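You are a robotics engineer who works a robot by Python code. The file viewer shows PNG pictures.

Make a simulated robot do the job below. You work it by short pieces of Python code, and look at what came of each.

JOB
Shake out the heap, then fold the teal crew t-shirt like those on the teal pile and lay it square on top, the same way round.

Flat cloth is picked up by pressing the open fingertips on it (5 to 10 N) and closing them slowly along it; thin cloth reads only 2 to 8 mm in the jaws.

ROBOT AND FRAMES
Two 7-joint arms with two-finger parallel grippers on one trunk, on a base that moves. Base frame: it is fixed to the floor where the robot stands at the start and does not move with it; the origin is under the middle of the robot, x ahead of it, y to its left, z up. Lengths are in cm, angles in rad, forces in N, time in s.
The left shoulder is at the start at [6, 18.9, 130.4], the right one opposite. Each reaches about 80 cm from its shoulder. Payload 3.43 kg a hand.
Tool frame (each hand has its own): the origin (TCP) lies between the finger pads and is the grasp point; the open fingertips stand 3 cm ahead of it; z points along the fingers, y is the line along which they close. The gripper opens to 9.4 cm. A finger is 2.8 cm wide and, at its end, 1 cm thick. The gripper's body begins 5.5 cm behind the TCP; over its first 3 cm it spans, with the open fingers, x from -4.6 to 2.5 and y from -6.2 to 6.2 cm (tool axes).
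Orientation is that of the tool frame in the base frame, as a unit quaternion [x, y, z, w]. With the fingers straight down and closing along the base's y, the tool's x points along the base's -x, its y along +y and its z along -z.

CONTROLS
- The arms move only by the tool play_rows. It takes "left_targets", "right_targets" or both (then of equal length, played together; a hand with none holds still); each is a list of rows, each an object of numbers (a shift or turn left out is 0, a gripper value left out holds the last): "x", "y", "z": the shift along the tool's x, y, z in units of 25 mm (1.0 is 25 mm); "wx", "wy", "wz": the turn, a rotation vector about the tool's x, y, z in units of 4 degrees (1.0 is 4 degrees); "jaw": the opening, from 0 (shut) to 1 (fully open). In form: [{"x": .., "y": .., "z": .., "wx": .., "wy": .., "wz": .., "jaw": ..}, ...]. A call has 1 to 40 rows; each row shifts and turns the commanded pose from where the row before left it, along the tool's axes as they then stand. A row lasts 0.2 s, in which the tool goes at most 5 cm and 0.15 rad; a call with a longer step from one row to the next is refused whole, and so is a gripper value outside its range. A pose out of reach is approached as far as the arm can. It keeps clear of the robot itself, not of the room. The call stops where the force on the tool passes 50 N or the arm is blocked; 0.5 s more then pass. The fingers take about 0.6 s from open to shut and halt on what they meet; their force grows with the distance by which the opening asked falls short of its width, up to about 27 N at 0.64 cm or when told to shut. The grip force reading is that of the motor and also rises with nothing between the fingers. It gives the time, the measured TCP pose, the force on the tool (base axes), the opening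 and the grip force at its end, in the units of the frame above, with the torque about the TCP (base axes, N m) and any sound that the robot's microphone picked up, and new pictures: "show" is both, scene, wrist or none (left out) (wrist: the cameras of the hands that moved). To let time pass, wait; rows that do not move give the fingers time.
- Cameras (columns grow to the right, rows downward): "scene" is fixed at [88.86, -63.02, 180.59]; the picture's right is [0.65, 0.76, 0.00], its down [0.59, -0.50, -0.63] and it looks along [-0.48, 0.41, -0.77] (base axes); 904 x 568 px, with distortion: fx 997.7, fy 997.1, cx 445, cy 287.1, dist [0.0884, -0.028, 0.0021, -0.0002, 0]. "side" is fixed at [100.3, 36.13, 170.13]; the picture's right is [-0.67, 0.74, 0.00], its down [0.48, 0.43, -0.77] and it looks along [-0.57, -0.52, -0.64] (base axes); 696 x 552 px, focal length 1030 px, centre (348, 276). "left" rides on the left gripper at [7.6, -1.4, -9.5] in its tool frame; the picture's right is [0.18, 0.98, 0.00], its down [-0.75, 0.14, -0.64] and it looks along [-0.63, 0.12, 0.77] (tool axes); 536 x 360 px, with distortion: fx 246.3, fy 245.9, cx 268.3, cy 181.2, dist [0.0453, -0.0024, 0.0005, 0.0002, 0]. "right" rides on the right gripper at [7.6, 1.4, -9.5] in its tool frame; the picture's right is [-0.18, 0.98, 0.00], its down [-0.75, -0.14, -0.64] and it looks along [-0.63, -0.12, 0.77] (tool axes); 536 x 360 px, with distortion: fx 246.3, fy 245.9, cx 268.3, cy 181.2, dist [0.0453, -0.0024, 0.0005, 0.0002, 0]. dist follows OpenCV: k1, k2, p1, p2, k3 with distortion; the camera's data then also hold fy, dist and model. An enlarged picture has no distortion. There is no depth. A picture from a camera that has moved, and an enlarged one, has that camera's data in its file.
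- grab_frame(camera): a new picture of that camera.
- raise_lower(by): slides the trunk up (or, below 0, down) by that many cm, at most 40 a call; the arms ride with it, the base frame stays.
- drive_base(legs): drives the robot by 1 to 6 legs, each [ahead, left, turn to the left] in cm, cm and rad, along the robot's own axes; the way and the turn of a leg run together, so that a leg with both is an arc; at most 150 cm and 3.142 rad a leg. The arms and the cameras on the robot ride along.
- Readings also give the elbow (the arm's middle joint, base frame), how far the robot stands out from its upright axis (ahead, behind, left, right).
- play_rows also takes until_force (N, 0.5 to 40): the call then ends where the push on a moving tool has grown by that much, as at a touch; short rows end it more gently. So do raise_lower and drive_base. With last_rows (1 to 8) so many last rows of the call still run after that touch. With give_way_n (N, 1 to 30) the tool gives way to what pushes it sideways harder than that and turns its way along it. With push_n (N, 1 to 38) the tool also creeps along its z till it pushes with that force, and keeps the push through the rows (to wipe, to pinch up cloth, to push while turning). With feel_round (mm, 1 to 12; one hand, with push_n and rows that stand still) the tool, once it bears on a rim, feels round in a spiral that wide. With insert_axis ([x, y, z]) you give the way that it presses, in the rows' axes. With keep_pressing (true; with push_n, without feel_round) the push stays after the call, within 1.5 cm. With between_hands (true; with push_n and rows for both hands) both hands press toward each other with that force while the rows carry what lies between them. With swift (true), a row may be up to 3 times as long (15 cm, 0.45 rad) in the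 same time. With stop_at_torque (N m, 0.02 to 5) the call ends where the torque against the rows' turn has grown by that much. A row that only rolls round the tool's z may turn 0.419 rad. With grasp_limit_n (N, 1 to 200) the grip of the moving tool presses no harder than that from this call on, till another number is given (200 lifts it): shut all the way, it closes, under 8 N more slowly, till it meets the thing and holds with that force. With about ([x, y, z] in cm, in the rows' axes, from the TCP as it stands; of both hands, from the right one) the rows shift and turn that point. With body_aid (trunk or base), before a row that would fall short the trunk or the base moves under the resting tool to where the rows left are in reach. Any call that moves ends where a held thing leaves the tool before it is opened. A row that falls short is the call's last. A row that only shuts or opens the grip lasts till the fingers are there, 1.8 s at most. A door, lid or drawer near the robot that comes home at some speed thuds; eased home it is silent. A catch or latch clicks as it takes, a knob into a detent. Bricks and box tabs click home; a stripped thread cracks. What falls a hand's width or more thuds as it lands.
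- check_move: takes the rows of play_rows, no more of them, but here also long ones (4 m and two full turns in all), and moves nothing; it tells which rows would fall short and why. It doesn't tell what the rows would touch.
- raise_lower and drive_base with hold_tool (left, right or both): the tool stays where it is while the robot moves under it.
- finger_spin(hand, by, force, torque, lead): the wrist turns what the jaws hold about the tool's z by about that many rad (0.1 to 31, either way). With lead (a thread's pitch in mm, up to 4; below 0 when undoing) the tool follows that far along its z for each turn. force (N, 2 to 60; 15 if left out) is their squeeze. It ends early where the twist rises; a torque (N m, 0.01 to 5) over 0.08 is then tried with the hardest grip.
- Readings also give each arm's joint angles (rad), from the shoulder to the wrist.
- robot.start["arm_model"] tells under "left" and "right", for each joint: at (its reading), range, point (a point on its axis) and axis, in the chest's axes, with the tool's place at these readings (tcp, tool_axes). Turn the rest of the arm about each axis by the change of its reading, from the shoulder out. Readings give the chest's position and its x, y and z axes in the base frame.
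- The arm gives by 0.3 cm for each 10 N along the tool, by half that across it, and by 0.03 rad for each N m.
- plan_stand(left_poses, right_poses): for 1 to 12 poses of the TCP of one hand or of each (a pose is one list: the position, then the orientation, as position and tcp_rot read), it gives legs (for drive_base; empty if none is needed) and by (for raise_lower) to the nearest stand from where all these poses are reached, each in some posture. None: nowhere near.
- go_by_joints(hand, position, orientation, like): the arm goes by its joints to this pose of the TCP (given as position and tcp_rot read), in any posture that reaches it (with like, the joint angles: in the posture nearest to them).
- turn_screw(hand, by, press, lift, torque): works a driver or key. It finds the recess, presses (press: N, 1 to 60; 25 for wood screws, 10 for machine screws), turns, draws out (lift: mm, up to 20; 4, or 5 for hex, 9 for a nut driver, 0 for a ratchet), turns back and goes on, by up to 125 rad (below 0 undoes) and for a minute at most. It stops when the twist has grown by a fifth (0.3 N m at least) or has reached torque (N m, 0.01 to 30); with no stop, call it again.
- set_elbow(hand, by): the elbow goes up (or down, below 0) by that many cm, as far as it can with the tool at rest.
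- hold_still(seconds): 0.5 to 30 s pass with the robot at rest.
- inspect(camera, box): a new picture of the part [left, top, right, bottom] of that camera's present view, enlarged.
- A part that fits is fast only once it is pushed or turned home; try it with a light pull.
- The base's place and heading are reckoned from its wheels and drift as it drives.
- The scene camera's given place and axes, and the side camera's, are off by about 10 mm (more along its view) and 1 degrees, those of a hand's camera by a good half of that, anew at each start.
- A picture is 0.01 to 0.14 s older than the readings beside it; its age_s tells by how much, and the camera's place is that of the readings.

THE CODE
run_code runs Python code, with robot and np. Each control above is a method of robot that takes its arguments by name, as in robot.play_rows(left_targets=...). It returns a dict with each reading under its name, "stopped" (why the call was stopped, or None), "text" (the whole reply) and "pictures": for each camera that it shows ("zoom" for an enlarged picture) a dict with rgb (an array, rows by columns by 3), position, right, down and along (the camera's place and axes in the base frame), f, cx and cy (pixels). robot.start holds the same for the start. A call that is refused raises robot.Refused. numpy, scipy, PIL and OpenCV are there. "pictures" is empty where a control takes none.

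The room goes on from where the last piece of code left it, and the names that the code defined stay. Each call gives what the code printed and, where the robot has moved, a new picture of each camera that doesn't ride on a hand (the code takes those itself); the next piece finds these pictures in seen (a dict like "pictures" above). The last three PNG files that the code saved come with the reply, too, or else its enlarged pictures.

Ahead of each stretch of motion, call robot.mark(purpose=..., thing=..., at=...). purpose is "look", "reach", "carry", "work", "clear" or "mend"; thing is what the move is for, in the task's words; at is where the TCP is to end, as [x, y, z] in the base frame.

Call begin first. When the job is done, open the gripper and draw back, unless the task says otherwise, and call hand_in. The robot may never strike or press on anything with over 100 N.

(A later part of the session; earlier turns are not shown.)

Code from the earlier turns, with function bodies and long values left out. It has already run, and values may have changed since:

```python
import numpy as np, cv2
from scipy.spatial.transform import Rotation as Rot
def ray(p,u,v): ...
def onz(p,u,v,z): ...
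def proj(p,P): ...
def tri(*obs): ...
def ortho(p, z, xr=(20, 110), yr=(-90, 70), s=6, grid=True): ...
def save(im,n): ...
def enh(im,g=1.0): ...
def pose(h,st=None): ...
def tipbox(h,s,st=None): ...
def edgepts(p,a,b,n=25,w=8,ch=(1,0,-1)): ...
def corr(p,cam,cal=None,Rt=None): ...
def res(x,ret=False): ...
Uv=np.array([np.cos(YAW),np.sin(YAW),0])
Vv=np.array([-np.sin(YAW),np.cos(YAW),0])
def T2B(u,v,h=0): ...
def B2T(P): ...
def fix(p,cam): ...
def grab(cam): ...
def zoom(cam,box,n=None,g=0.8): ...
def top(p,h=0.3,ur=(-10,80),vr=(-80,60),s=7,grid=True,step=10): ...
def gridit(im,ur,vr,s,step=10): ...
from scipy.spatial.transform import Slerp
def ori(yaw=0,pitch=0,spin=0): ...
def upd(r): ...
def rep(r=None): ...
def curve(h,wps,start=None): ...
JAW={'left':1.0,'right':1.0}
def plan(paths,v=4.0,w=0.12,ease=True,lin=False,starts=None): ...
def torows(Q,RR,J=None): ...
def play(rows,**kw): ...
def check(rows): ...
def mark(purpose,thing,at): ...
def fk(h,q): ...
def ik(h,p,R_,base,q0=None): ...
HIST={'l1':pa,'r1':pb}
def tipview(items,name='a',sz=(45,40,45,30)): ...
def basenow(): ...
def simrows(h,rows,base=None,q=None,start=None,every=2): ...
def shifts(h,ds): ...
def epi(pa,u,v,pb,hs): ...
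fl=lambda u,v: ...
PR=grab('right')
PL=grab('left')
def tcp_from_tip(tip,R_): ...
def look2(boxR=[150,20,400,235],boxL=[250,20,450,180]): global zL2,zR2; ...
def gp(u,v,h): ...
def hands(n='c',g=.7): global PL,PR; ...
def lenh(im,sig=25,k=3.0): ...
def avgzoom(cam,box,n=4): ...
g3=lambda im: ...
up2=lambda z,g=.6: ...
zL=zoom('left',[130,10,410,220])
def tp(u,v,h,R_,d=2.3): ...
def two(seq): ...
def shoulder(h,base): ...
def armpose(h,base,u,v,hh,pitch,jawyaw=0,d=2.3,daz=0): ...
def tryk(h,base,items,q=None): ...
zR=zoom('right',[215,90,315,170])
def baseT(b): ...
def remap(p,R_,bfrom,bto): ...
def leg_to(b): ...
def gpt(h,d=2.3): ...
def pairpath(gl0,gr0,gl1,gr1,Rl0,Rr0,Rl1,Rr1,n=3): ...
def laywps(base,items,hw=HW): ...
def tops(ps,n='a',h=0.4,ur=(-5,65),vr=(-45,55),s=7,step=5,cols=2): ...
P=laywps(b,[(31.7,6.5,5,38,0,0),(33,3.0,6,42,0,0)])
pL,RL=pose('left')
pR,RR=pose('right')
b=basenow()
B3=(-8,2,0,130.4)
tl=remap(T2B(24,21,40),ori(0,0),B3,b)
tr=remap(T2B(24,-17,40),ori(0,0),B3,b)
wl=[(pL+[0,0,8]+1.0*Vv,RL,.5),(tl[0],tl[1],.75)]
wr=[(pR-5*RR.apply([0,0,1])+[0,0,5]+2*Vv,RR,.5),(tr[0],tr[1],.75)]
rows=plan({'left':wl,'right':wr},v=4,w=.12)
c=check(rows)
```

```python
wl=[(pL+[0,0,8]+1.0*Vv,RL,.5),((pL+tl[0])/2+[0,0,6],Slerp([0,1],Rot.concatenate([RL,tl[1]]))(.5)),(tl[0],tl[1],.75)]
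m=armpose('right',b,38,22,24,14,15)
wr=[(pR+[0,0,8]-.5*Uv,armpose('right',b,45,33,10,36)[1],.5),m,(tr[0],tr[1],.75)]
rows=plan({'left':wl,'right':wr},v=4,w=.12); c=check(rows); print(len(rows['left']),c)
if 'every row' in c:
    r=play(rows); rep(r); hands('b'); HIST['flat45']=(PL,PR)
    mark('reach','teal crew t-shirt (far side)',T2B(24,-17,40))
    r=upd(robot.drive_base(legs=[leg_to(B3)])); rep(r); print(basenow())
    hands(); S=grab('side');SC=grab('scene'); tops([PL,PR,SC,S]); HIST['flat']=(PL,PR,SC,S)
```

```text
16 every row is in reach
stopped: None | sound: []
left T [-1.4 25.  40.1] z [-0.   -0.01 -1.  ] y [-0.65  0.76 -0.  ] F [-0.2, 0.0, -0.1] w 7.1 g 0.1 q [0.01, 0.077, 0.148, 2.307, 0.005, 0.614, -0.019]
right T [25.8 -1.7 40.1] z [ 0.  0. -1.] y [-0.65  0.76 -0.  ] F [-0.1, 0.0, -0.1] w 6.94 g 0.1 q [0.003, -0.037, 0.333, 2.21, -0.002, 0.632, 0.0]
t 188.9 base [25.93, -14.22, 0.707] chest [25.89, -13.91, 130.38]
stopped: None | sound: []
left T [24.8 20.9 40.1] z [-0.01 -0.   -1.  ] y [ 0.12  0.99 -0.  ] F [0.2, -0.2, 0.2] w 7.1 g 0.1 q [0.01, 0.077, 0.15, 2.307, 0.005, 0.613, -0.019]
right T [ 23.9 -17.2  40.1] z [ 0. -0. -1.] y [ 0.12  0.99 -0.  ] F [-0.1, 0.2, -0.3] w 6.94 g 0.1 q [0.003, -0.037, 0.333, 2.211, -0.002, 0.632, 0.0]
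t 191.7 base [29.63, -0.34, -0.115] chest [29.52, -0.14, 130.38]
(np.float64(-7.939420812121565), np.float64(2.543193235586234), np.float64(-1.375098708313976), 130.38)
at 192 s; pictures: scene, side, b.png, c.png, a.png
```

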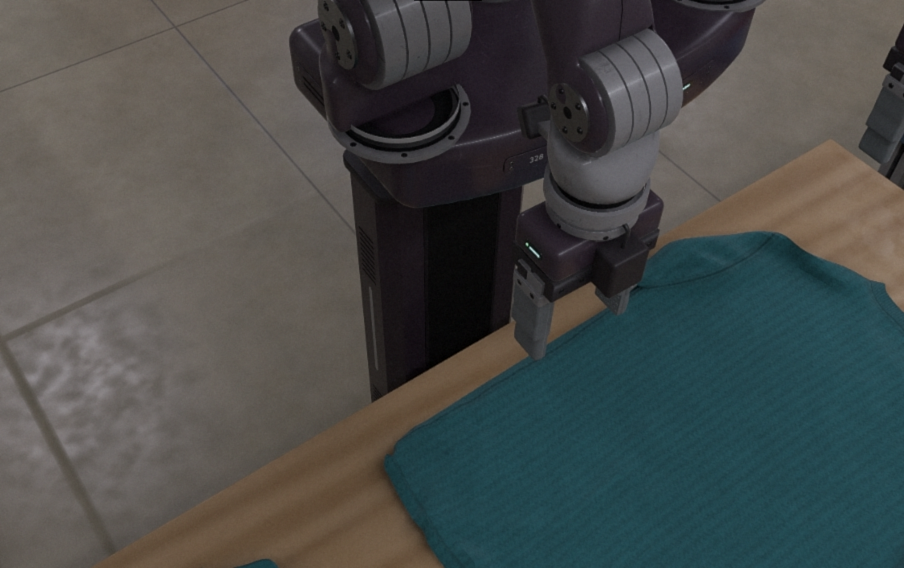

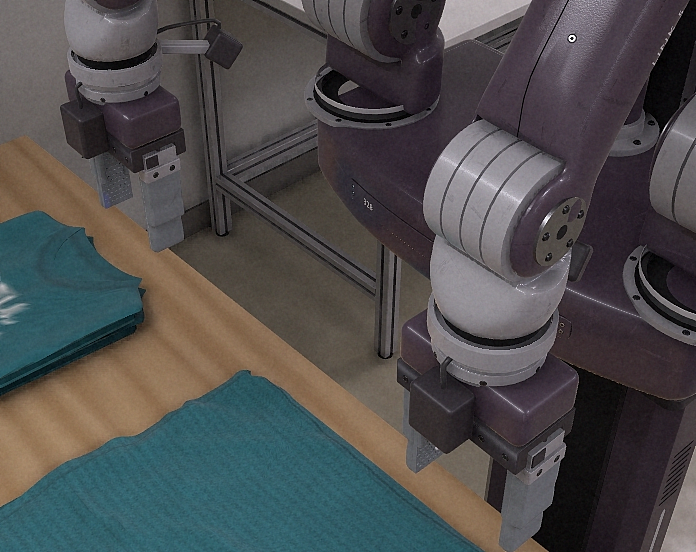

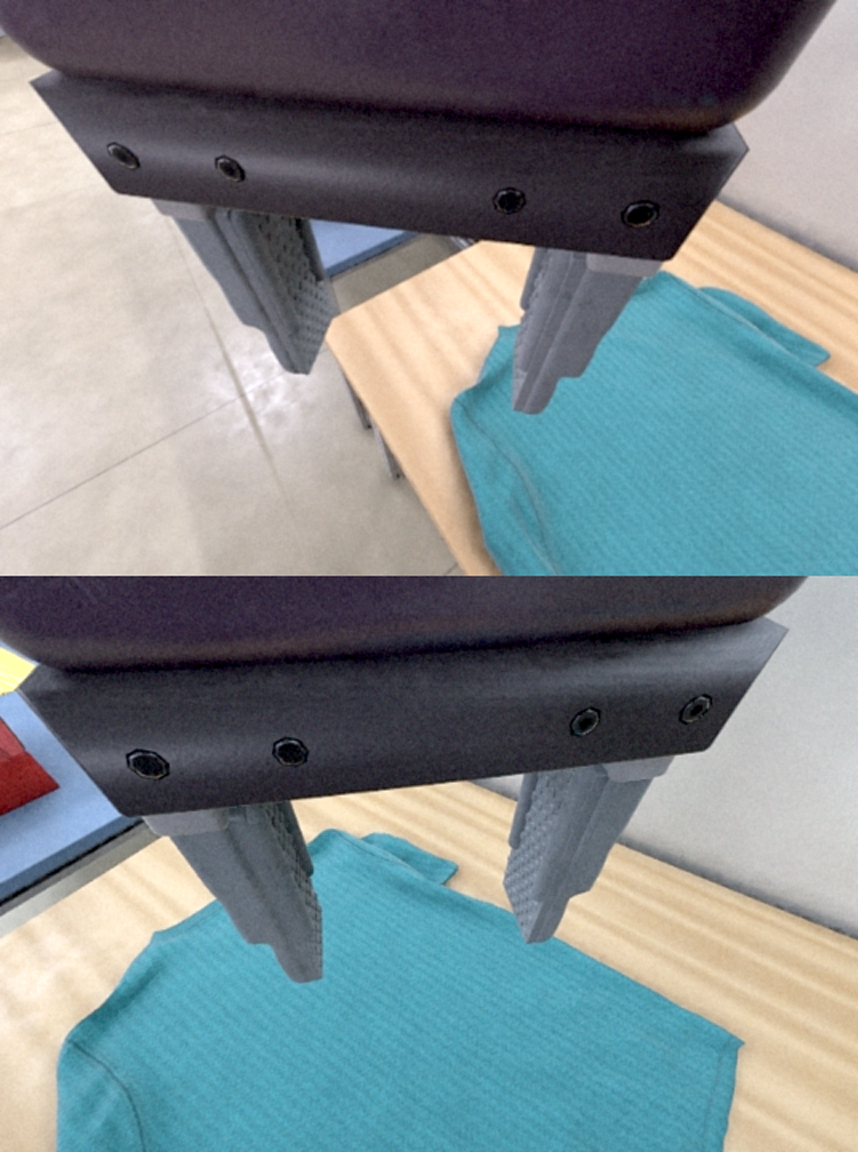

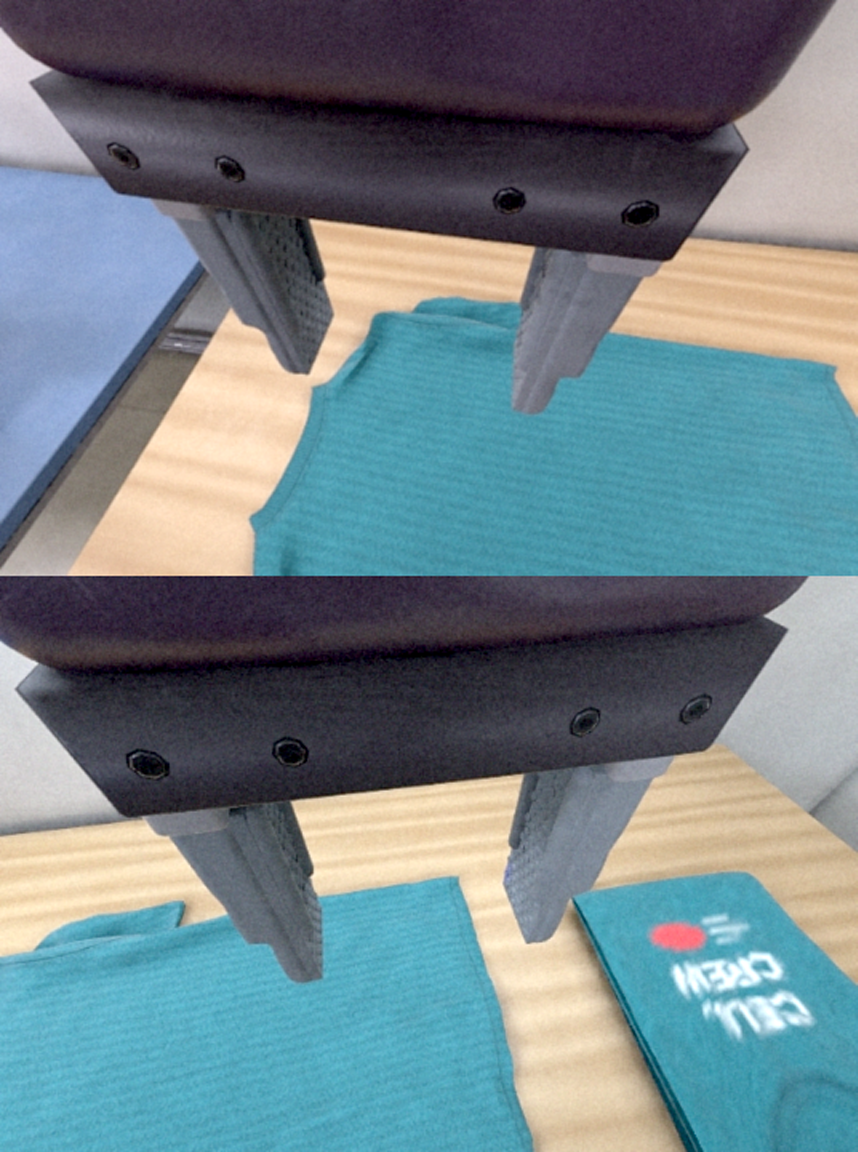

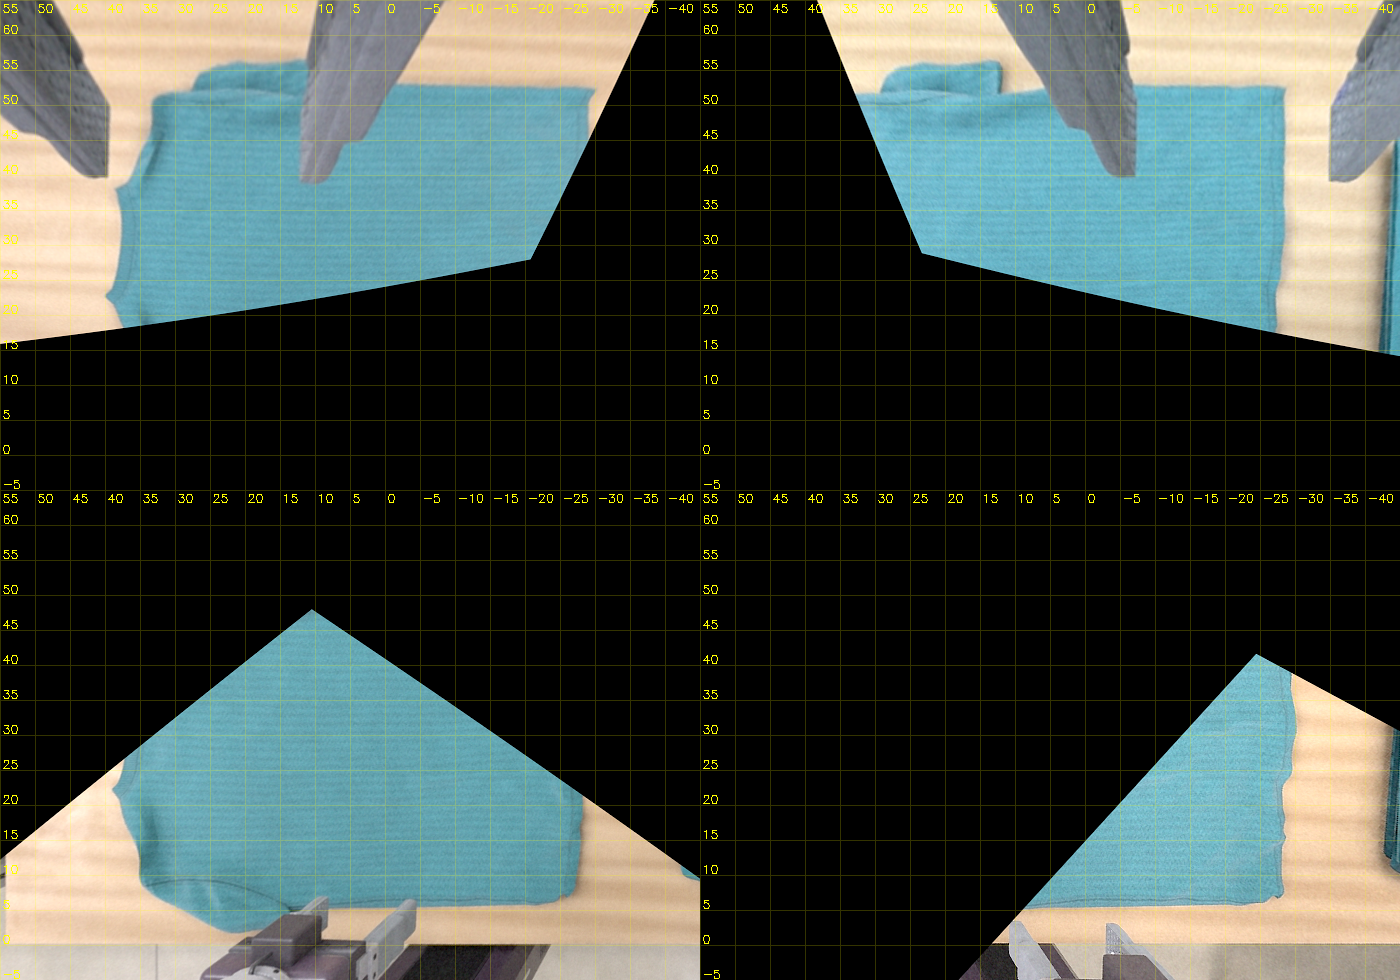

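```python
zp=zoom('right',[0,90,230,240]); HIST['pile2']=zp
B4=(0,1,0,130.4)
mark('reach','teal crew t-shirt (far sleeve and hem corner)',T2B(52,-26,14))
r=upd(robot.drive_base(legs=[leg_to(B4)])); rep(r); print(basenow())
rows=plan({'left':[(T2B(52.5,14.5,15),ori(0,4),.7)],'right':[(T2B(51,-26,14),ori(0,0,-90),.7)]},v=4,w=.13); c=check(rows); print(len(rows['left']),c)
def near(n='a',h=0.6,half=11,s=24,ctr=None):
    global zL,zR
    zL=zoom('left',[110,0,430,215]); zR=zoom('right',[110,0,430,215]); ims=[]
    for hh,z in(('left',zL),('right',zR)):
        c=np.round(B2T(pose(hh)[0]) if ctr is None else ctr[hh]); ur=(c[0]-half,c[0]+half); vr=(c[1]-half,c[1]+half)
        ims.append(gridit(enh(top(z,h,ur,vr,s,False),.7),ur,vr,s,2))
    save(np.vstack([np.hstack([cv2.resize(enh(z['rgb'][::-1,::-1],.7),(2*half*s,int(2*half*s*357/536))) for z in(zL,zR)]),np.hstack(ims)]),n)
if 'every row' in c and not r['stopped']:
    r=play(rows); rep(r); near()
```

```text
stopped: None | sound: []
left T [32.8 20.3 39.9] z [-0.01 -0.   -1.  ] y [ 0.09  1.   -0.  ] F [0.2, -0.1, 0.1] w 7.1 g 0.0 q [0.01, 0.077, 0.15, 2.307, 0.005, 0.613, -0.019]
right T [ 32.8 -17.8  40. ] z [-0.  0. -1.] y [ 0.09  1.   -0.  ] F [0.4, 0.0, 0.0] w 6.94 g 0.1 q [0.003, -0.035, 0.333, 2.21, -0.002, 0.634, 0.0]
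t 193.3 base [37.15, -2.17, -0.083] chest [37.82, -2.38, 130.37]
(np.float64(0.5297955301301798), np.float64(1.066719548676793), np.float64(0.4583662361046582), 130.37)
14 every row is in reach
stopped: None | sound: []
left T [52.1 14.4 15.1] z [ 0.07 -0.01 -1.  ] y [ 0.09  1.   -0.  ] F [-0.2, -0.1, 0.2] w 6.51 g 0.0 q [-0.127, 1.08, 0.216, 1.407, -0.021, 0.367, 0.147]
right T [ 50.7 -26.   14.2] z [ 0. -0. -1.] y [ 1.   -0.09  0.  ] F [-0.4, 0.0, -0.1] w 6.63 g 0.1 q [0.185, 1.038, 0.368, 1.276, 0.0, 0.45, 1.388]
t 196.7 base [37.12, -2.16, -0.083] chest [37.62, -2.36, 130.39]
at 197 s; pictures: scene, side, a.png
```

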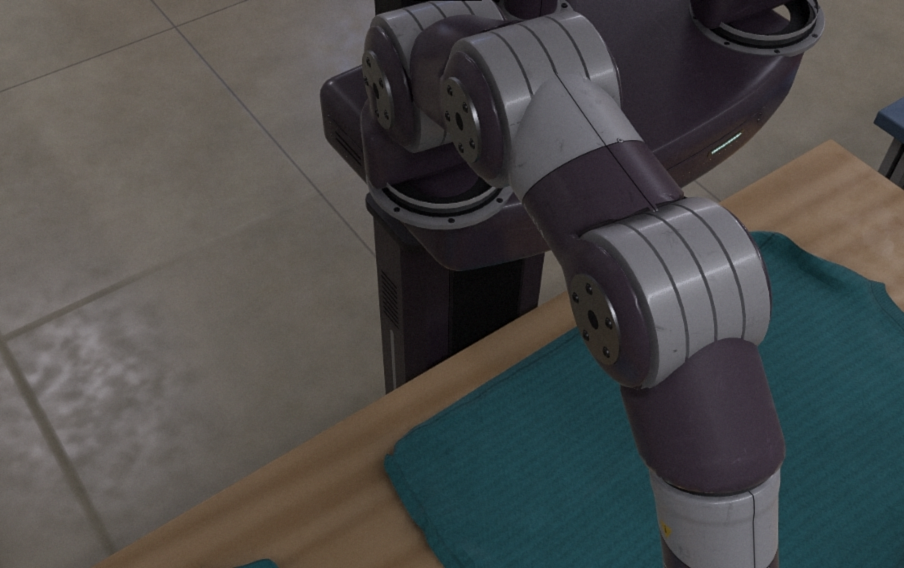

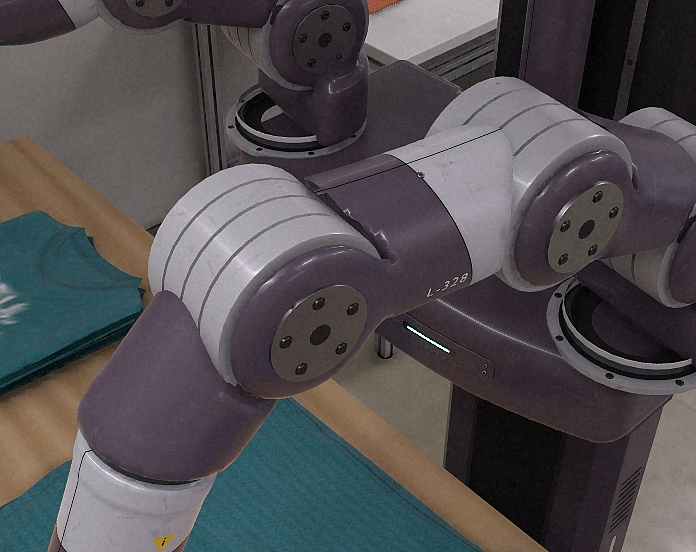

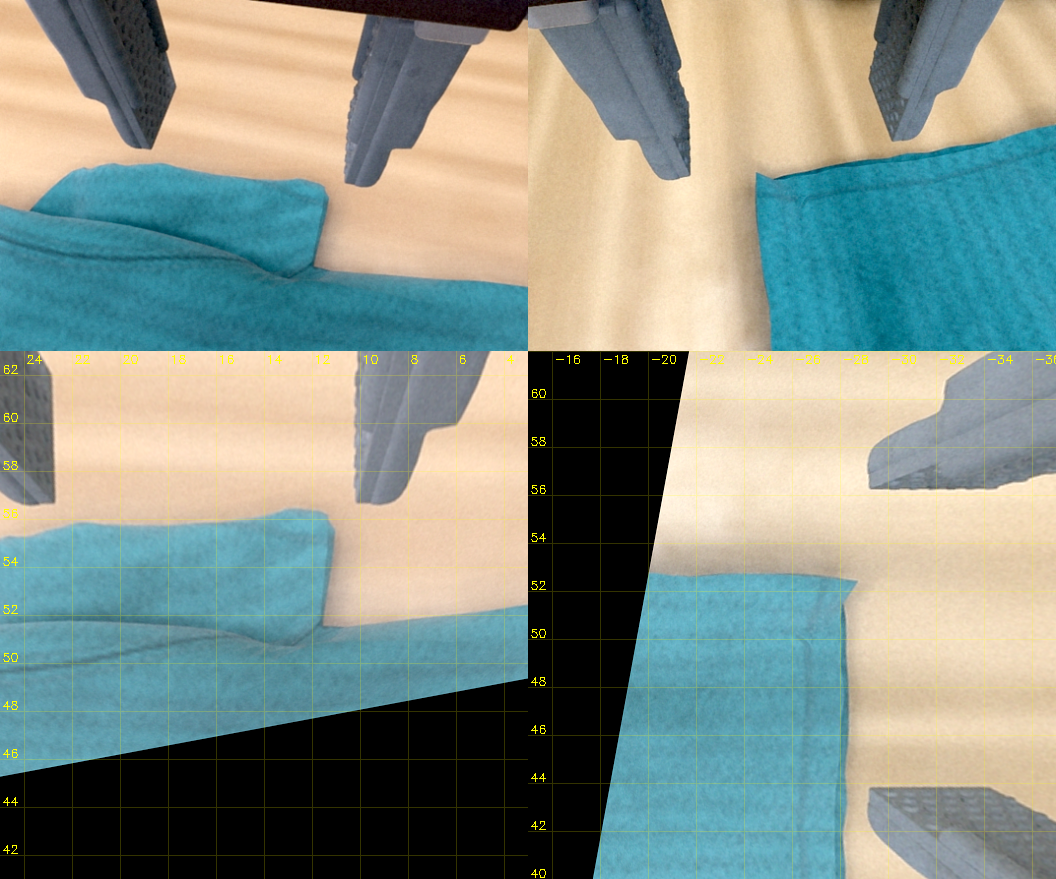

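```python
def rx(R_,deg): return R_*Rot.from_euler('x',np.radians(deg))
Rl=rx(ori(0,4),-3); Rr=rx(ori(0,0,-90),3)
gl=tcp_from_tip(T2B(54.1,12.4,0.75),Rl); gr=tcp_from_tip(T2B(51.3,-25.8,0.75),Rr)
mark('reach','teal crew t-shirt (far sleeve and hem corner)',gl)
rows=plan({'left':[(gl+[0,0,4],Rl,.68),(gl,Rl)],'right':[(gr+[0,0,4],Rr,.7),(gr,Rr)]},v=2.6); c=check(rows); print(c)
def pinch(hs,push=5,n=8):
    rows={h:[{}]+[{'jaw':float(j)} for j in np.linspace(JAW[h],0,n+1)[1:]]+[{'jaw':0.}] for h in hs}
    return play(rows,push_n=push)
def closeup(n='b'):
    a=zoom('left',[150,30,390,200]); b_=zoom('right',[150,30,390,200])
    save(np.hstack([cv2.resize(enh(z['rgb'][::-1,::-1],.7),None,fx=1.3,fy=1.3,interpolation=cv2.INTER_CUBIC) for z in(a,b_)]),n)
if 'every row' in c:
    r=play(rows); rep(r); closeup('a')
    r=pinch(['left','right']); rep(r); closeup('b')
```

```text
every row is in reach
stopped: None | sound: []
left T [54.  12.3  3.7] z [ 0.08  0.04 -1.  ] y [0.09 0.99 0.05] F [-0.1, 0.0, 0.2] w 6.51 g 0.0 q [-0.19, 1.501, 0.154, 1.005, -0.157, 0.421, 0.325]
right T [ 51.5 -25.8   3.8] z [-0.05  0.01 -1.  ] y [ 0.99 -0.09 -0.05] F [0.1, -0.1, -0.1] w 6.63 g 0.0 q [0.176, 1.445, 0.271, 0.93, -0.01, 0.545, 1.407]
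t 199.4 base [37.12, -2.16, -0.083] chest [37.66, -2.38, 130.39]
stopped: None | sound: []
left T [54.1 12.3  3.4] z [ 0.08  0.05 -1.  ] y [0.09 0.99 0.05] F [0.3, 1.3, 5.5] w 0.51 g 27.4 q [-0.19, 1.527, 0.141, 0.974, -0.157, 0.442, 0.323]
right T [ 51.6 -25.7   3.3] z [-0.06  0.01 -1.  ] y [ 0.99 -0.09 -0.06] F [-0.7, -0.2, 4.9] w 0.35 g 4.2 q [0.173, 1.477, 0.255, 0.899, -0.017, 0.565, 1.415]
t 207.7 base [37.12, -2.16, -0.083] chest [37.53, -2.34, 130.4]
at 208 s; pictures: scene, side, a.png, b.png
```

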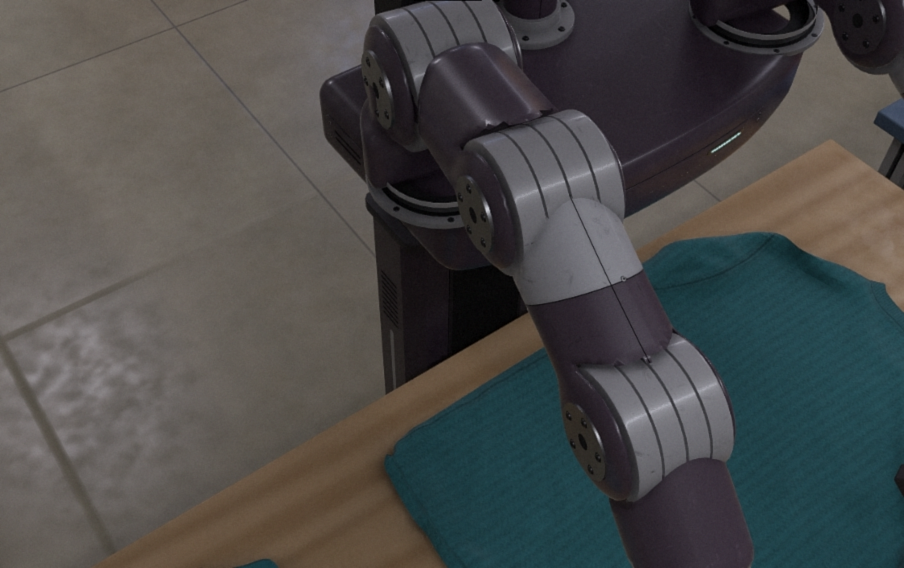

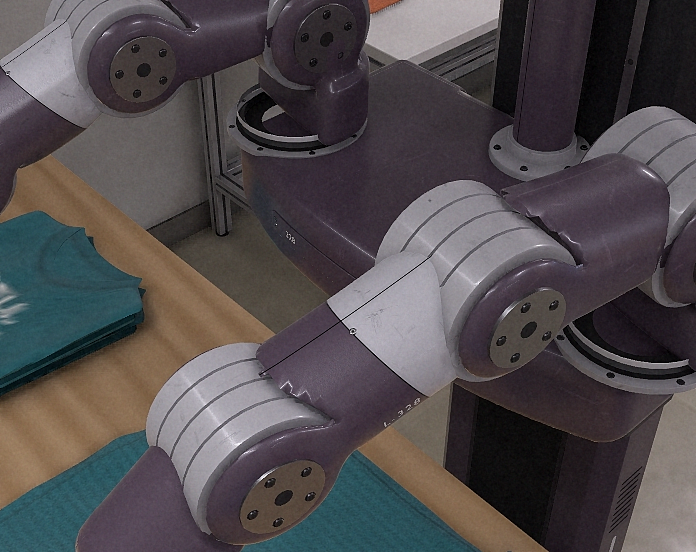

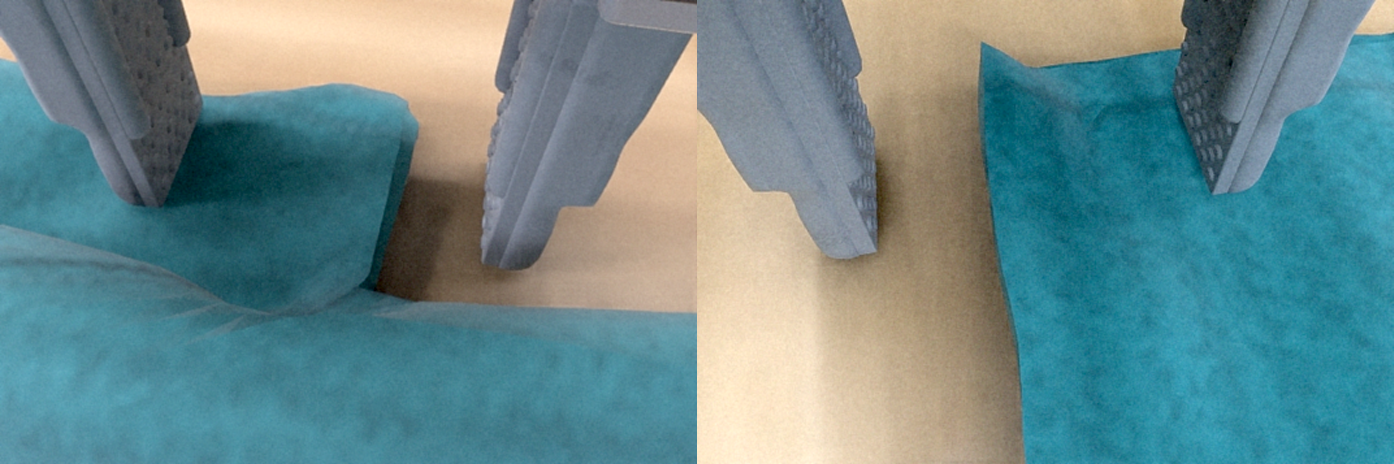

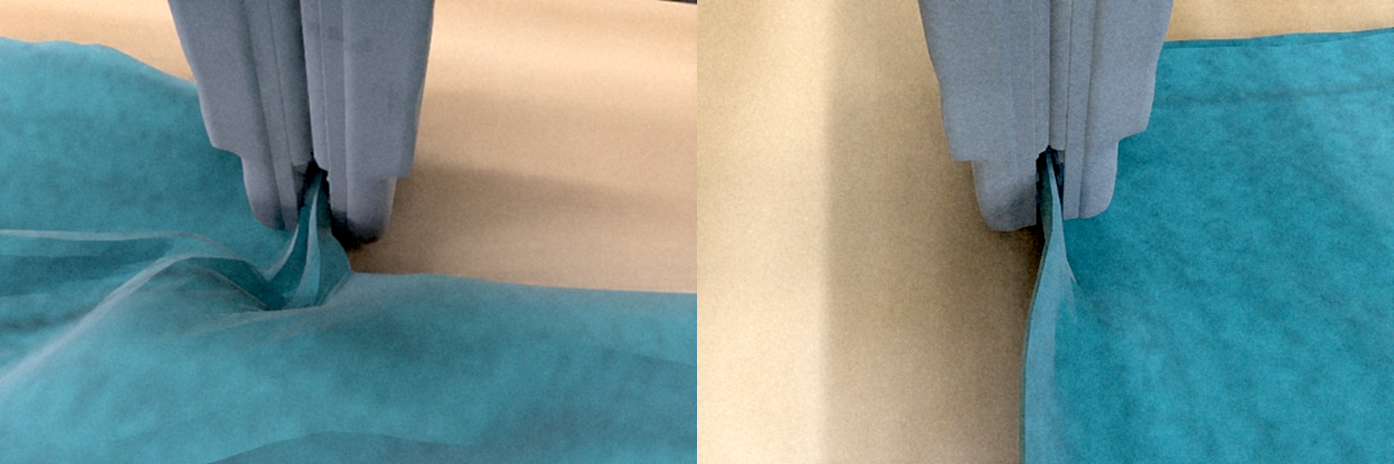

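```python
t=top(zL,0.6,(47,59),(8,30),48,False)
save(np.vstack([gridit(enh(t,.7),(47,59),(8,30),48,2),g3(lenh(t,30,5))]),'a')
z=zoom('left',[250,0,536,200]); save(up2(z),'b')
print(upd(robot.grab_frame(camera='right')).get('right_grasp_force'))
```

```text
None
at 208 s; pictures: a.png, b.png
```

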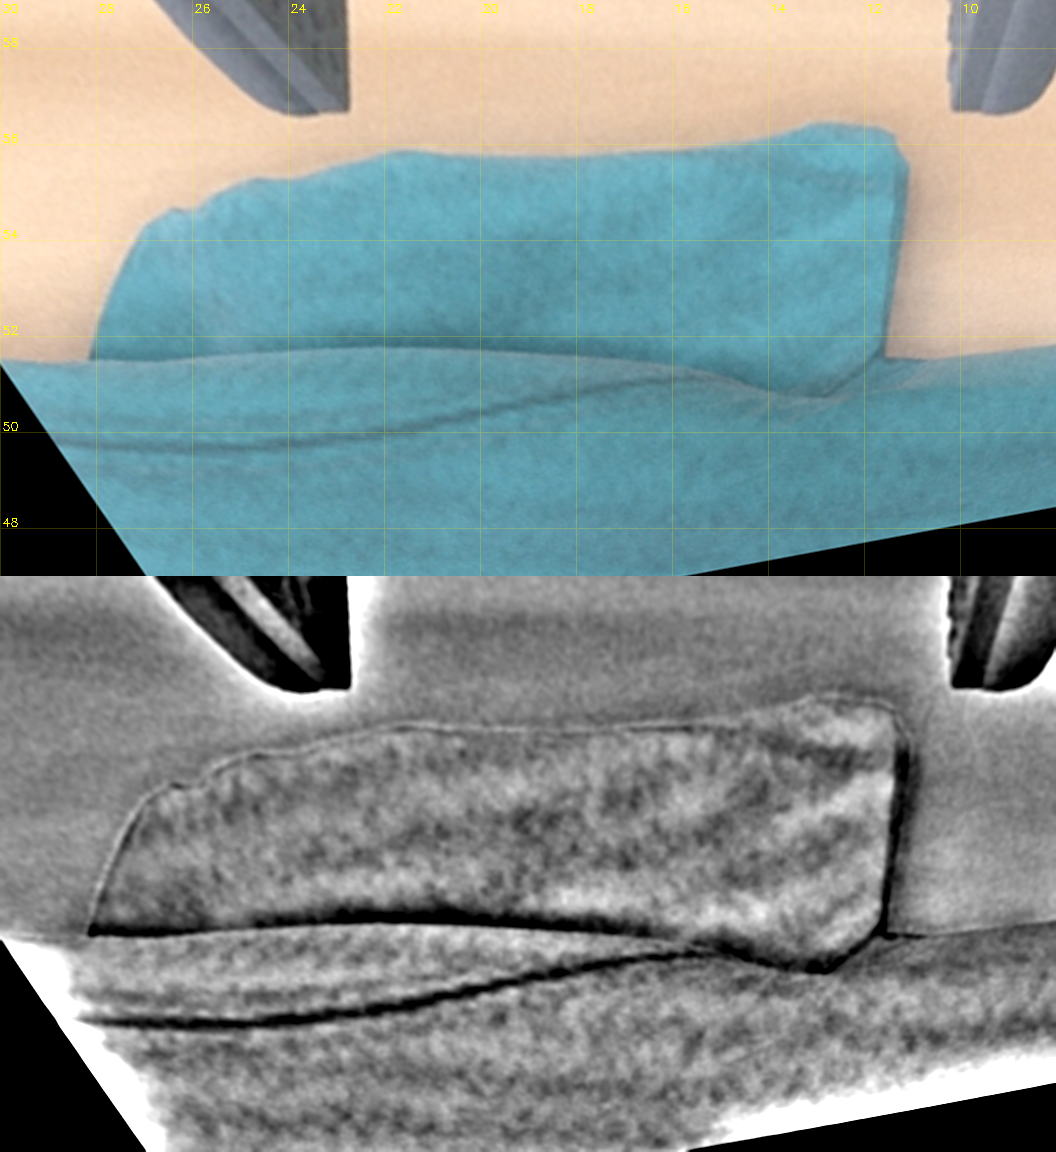

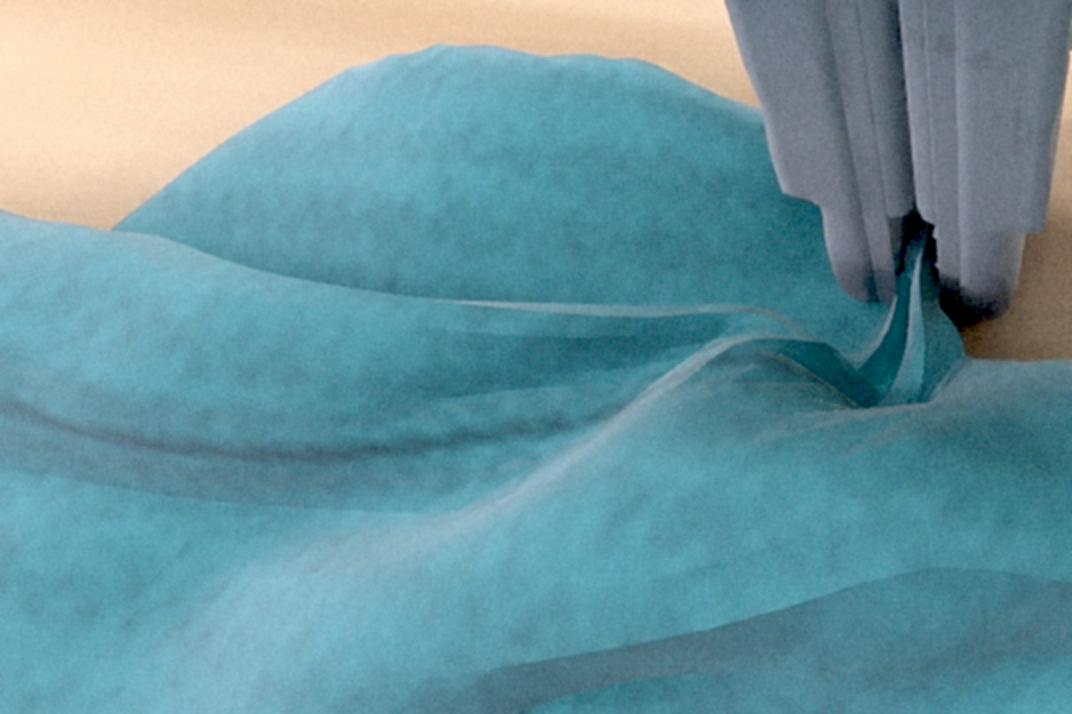

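```python
pL,RL=pose('left'); Rl=rx(ori(0,0,-98),2)
gl=tcp_from_tip(T2B(55.0,23.2,0.9),Rl)
mark('mend','teal crew t-shirt (far sleeve)',gl)
r=play({'left':[{'jaw':.2,'z':-.1},{'jaw':.35,'z':-.2}]})
rows=plan({'left':[(pL+[0,0,5],RL,.45),(gl+[0,0,6.5]-1*Uv,Rl,.55)]},v=3,w=.14); c=check(rows); print(c)
if 'every row' in c:
    r=play(rows); rep(r); near()
```

```text
every row is in reach
stopped: None | sound: []
left T [54.1 23.3 10.3] z [-0.03  0.   -1.  ] y [ 0.97 -0.22 -0.03] F [0.1, 0.0, 0.1] w 5.19 g 0.0 q [0.065, 1.325, 0.154, 1.112, -0.005, 0.583, -1.77]
right T [ 51.6 -25.7   3.3] z [-0.06  0.01 -1.  ] y [ 0.99 -0.09 -0.06] F [-0.9, -0.6, 5.2] w 0.35 g 4.7 q [0.173, 1.475, 0.257, 0.901, -0.017, 0.564, 1.415]
t 212.2 base [37.12, -2.16, -0.083] chest [37.61, -2.31, 130.39]
at 212 s; pictures: scene, side, a.png
```

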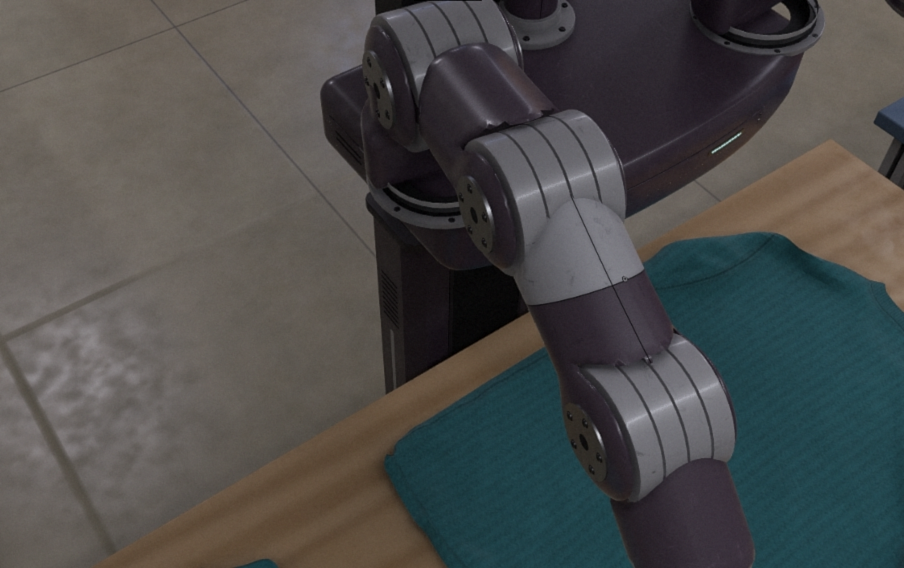

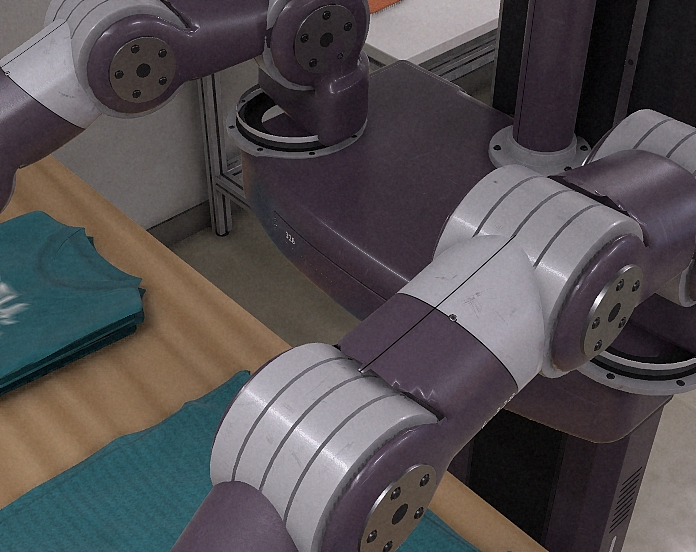

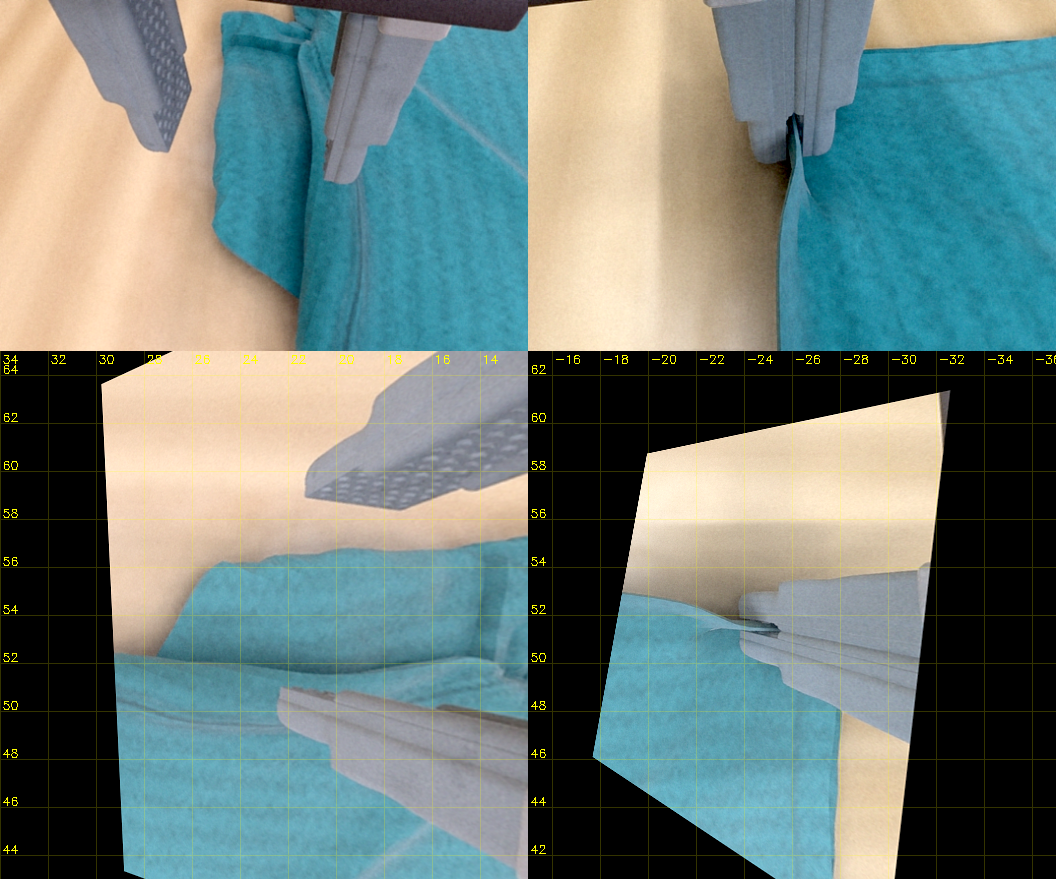

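```python
gl=tcp_from_tip(T2B(55.7,23.0,1.0),Rl)
rows=plan({'left':[(gl+[0,0,3],Rl),(gl,Rl)]},v=2.2); r=play(rows)
r=pinch(['left'],n=6); rep(r)
r=play({'right':[{'jaw':0.,'z':-0.08}]}); rep(r); closeup('b')
```

```text
stopped: None | sound: []
left T [55.8 22.9  3.5] z [-0.03  0.01 -1.  ] y [ 0.97 -0.23 -0.03] F [-1.0, -0.3, 5.3] w 0.47 g 16.0 q [0.052, 1.656, 0.052, 0.773, -0.012, 0.689, -1.761]
right T [ 51.6 -25.7   3.3] z [-0.06  0.01 -1.  ] y [ 0.99 -0.09 -0.06] F [-0.3, -0.1, 4.8] w 0.35 g 4.5 q [0.173, 1.477, 0.255, 0.899, -0.016, 0.565, 1.415]
t 221.1 base [37.12, -2.16, -0.083] chest [37.54, -2.32, 130.4]
stopped: None | sound: []
left T [55.8 22.9  3.5] z [-0.03  0.01 -1.  ] y [ 0.97 -0.23 -0.03] F [-1.0, -0.2, 5.3] w 0.47 g 16.5 q [0.052, 1.655, 0.052, 0.775, -0.012, 0.688, -1.761]
right T [ 51.4 -25.8   3.4] z [-0.06  0.01 -1.  ] y [ 0.99 -0.09 -0.06] F [0.6, 0.3, 1.6] w 0.35 g 3.9 q [0.175, 1.468, 0.262, 0.908, -0.016, 0.557, 1.412]
t 222.4 base [37.12, -2.16, -0.083] chest [37.58, -2.33, 130.4]
at 222 s; pictures: scene, side, b.png
```

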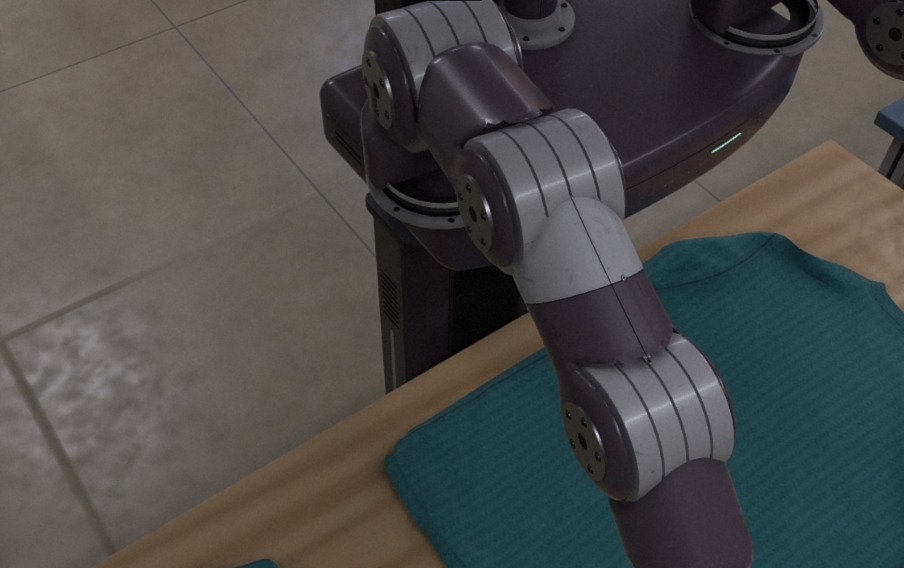

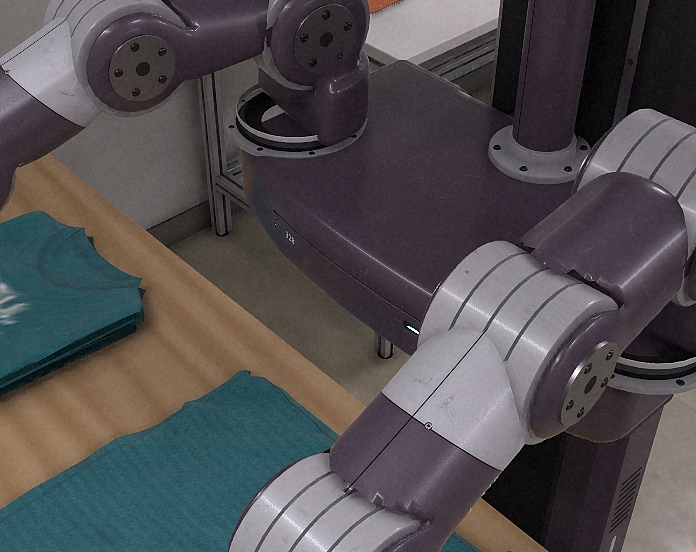

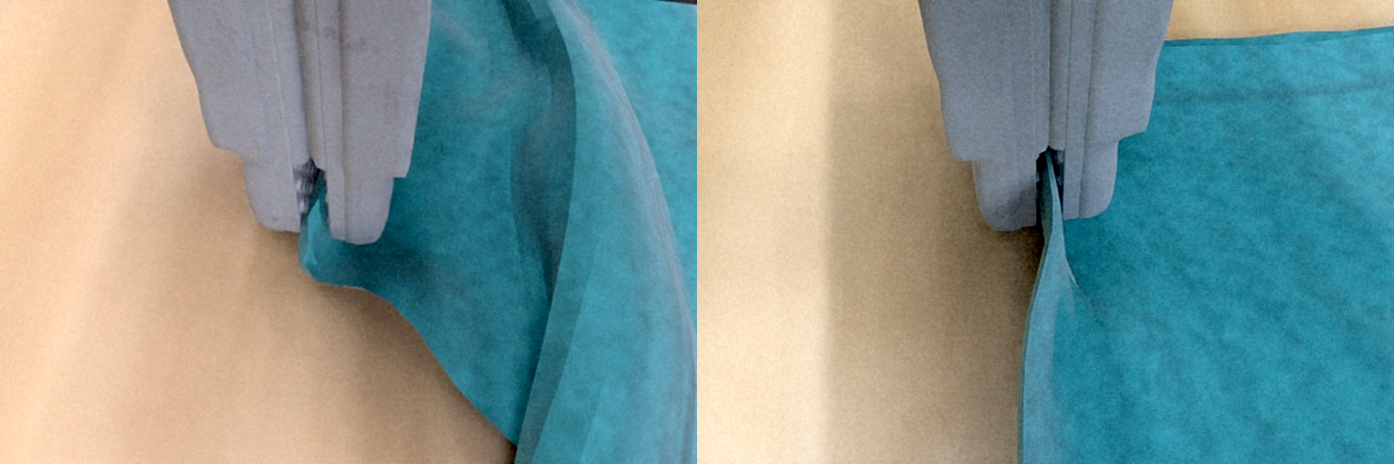

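```python
Rl=ori(0,0,-92); Rr=ori(0,0,-90)
P={'left':[(tp(57,23.5,4.5,Rl),Rl),(tp(55,24.5,12.5,Rl),Rl)],'right':[(tp(51.3,-25.8,2.7,Rr),Rr),(tp(49,-25.9,6.5,Rr),Rr)]}
rows=plan(P,v=2,w=.1); c=check(rows); print(c)
if 'every row' in c:
    mark('work','fold the far side of the t-shirt',P['left'][-1][0])
    r=play(rows); rep(r); hands()
```

```text
every row is in reach
stopped: None | sound: []
left T [54.9 24.5 14.6] z [-0. -0. -1.] y [ 0.99 -0.12 -0.  ] F [-0.3, -0.4, -0.2] w 0.39 g 27.2 q [0.091, 1.194, 0.178, 1.182, 0.005, 0.586, -1.698]
right T [ 49.  -25.9   8.7] z [ 0.01  0.   -1.  ] y [ 1.   -0.09  0.01] F [-0.1, 0.0, -0.4] w 0.31 g 3.5 q [0.192, 1.152, 0.414, 1.211, 0.009, 0.356, 1.374]
t 224.5 base [37.12, -2.16, -0.083] chest [37.65, -2.35, 130.39]
at 225 s; pictures: scene, side, c.png
```

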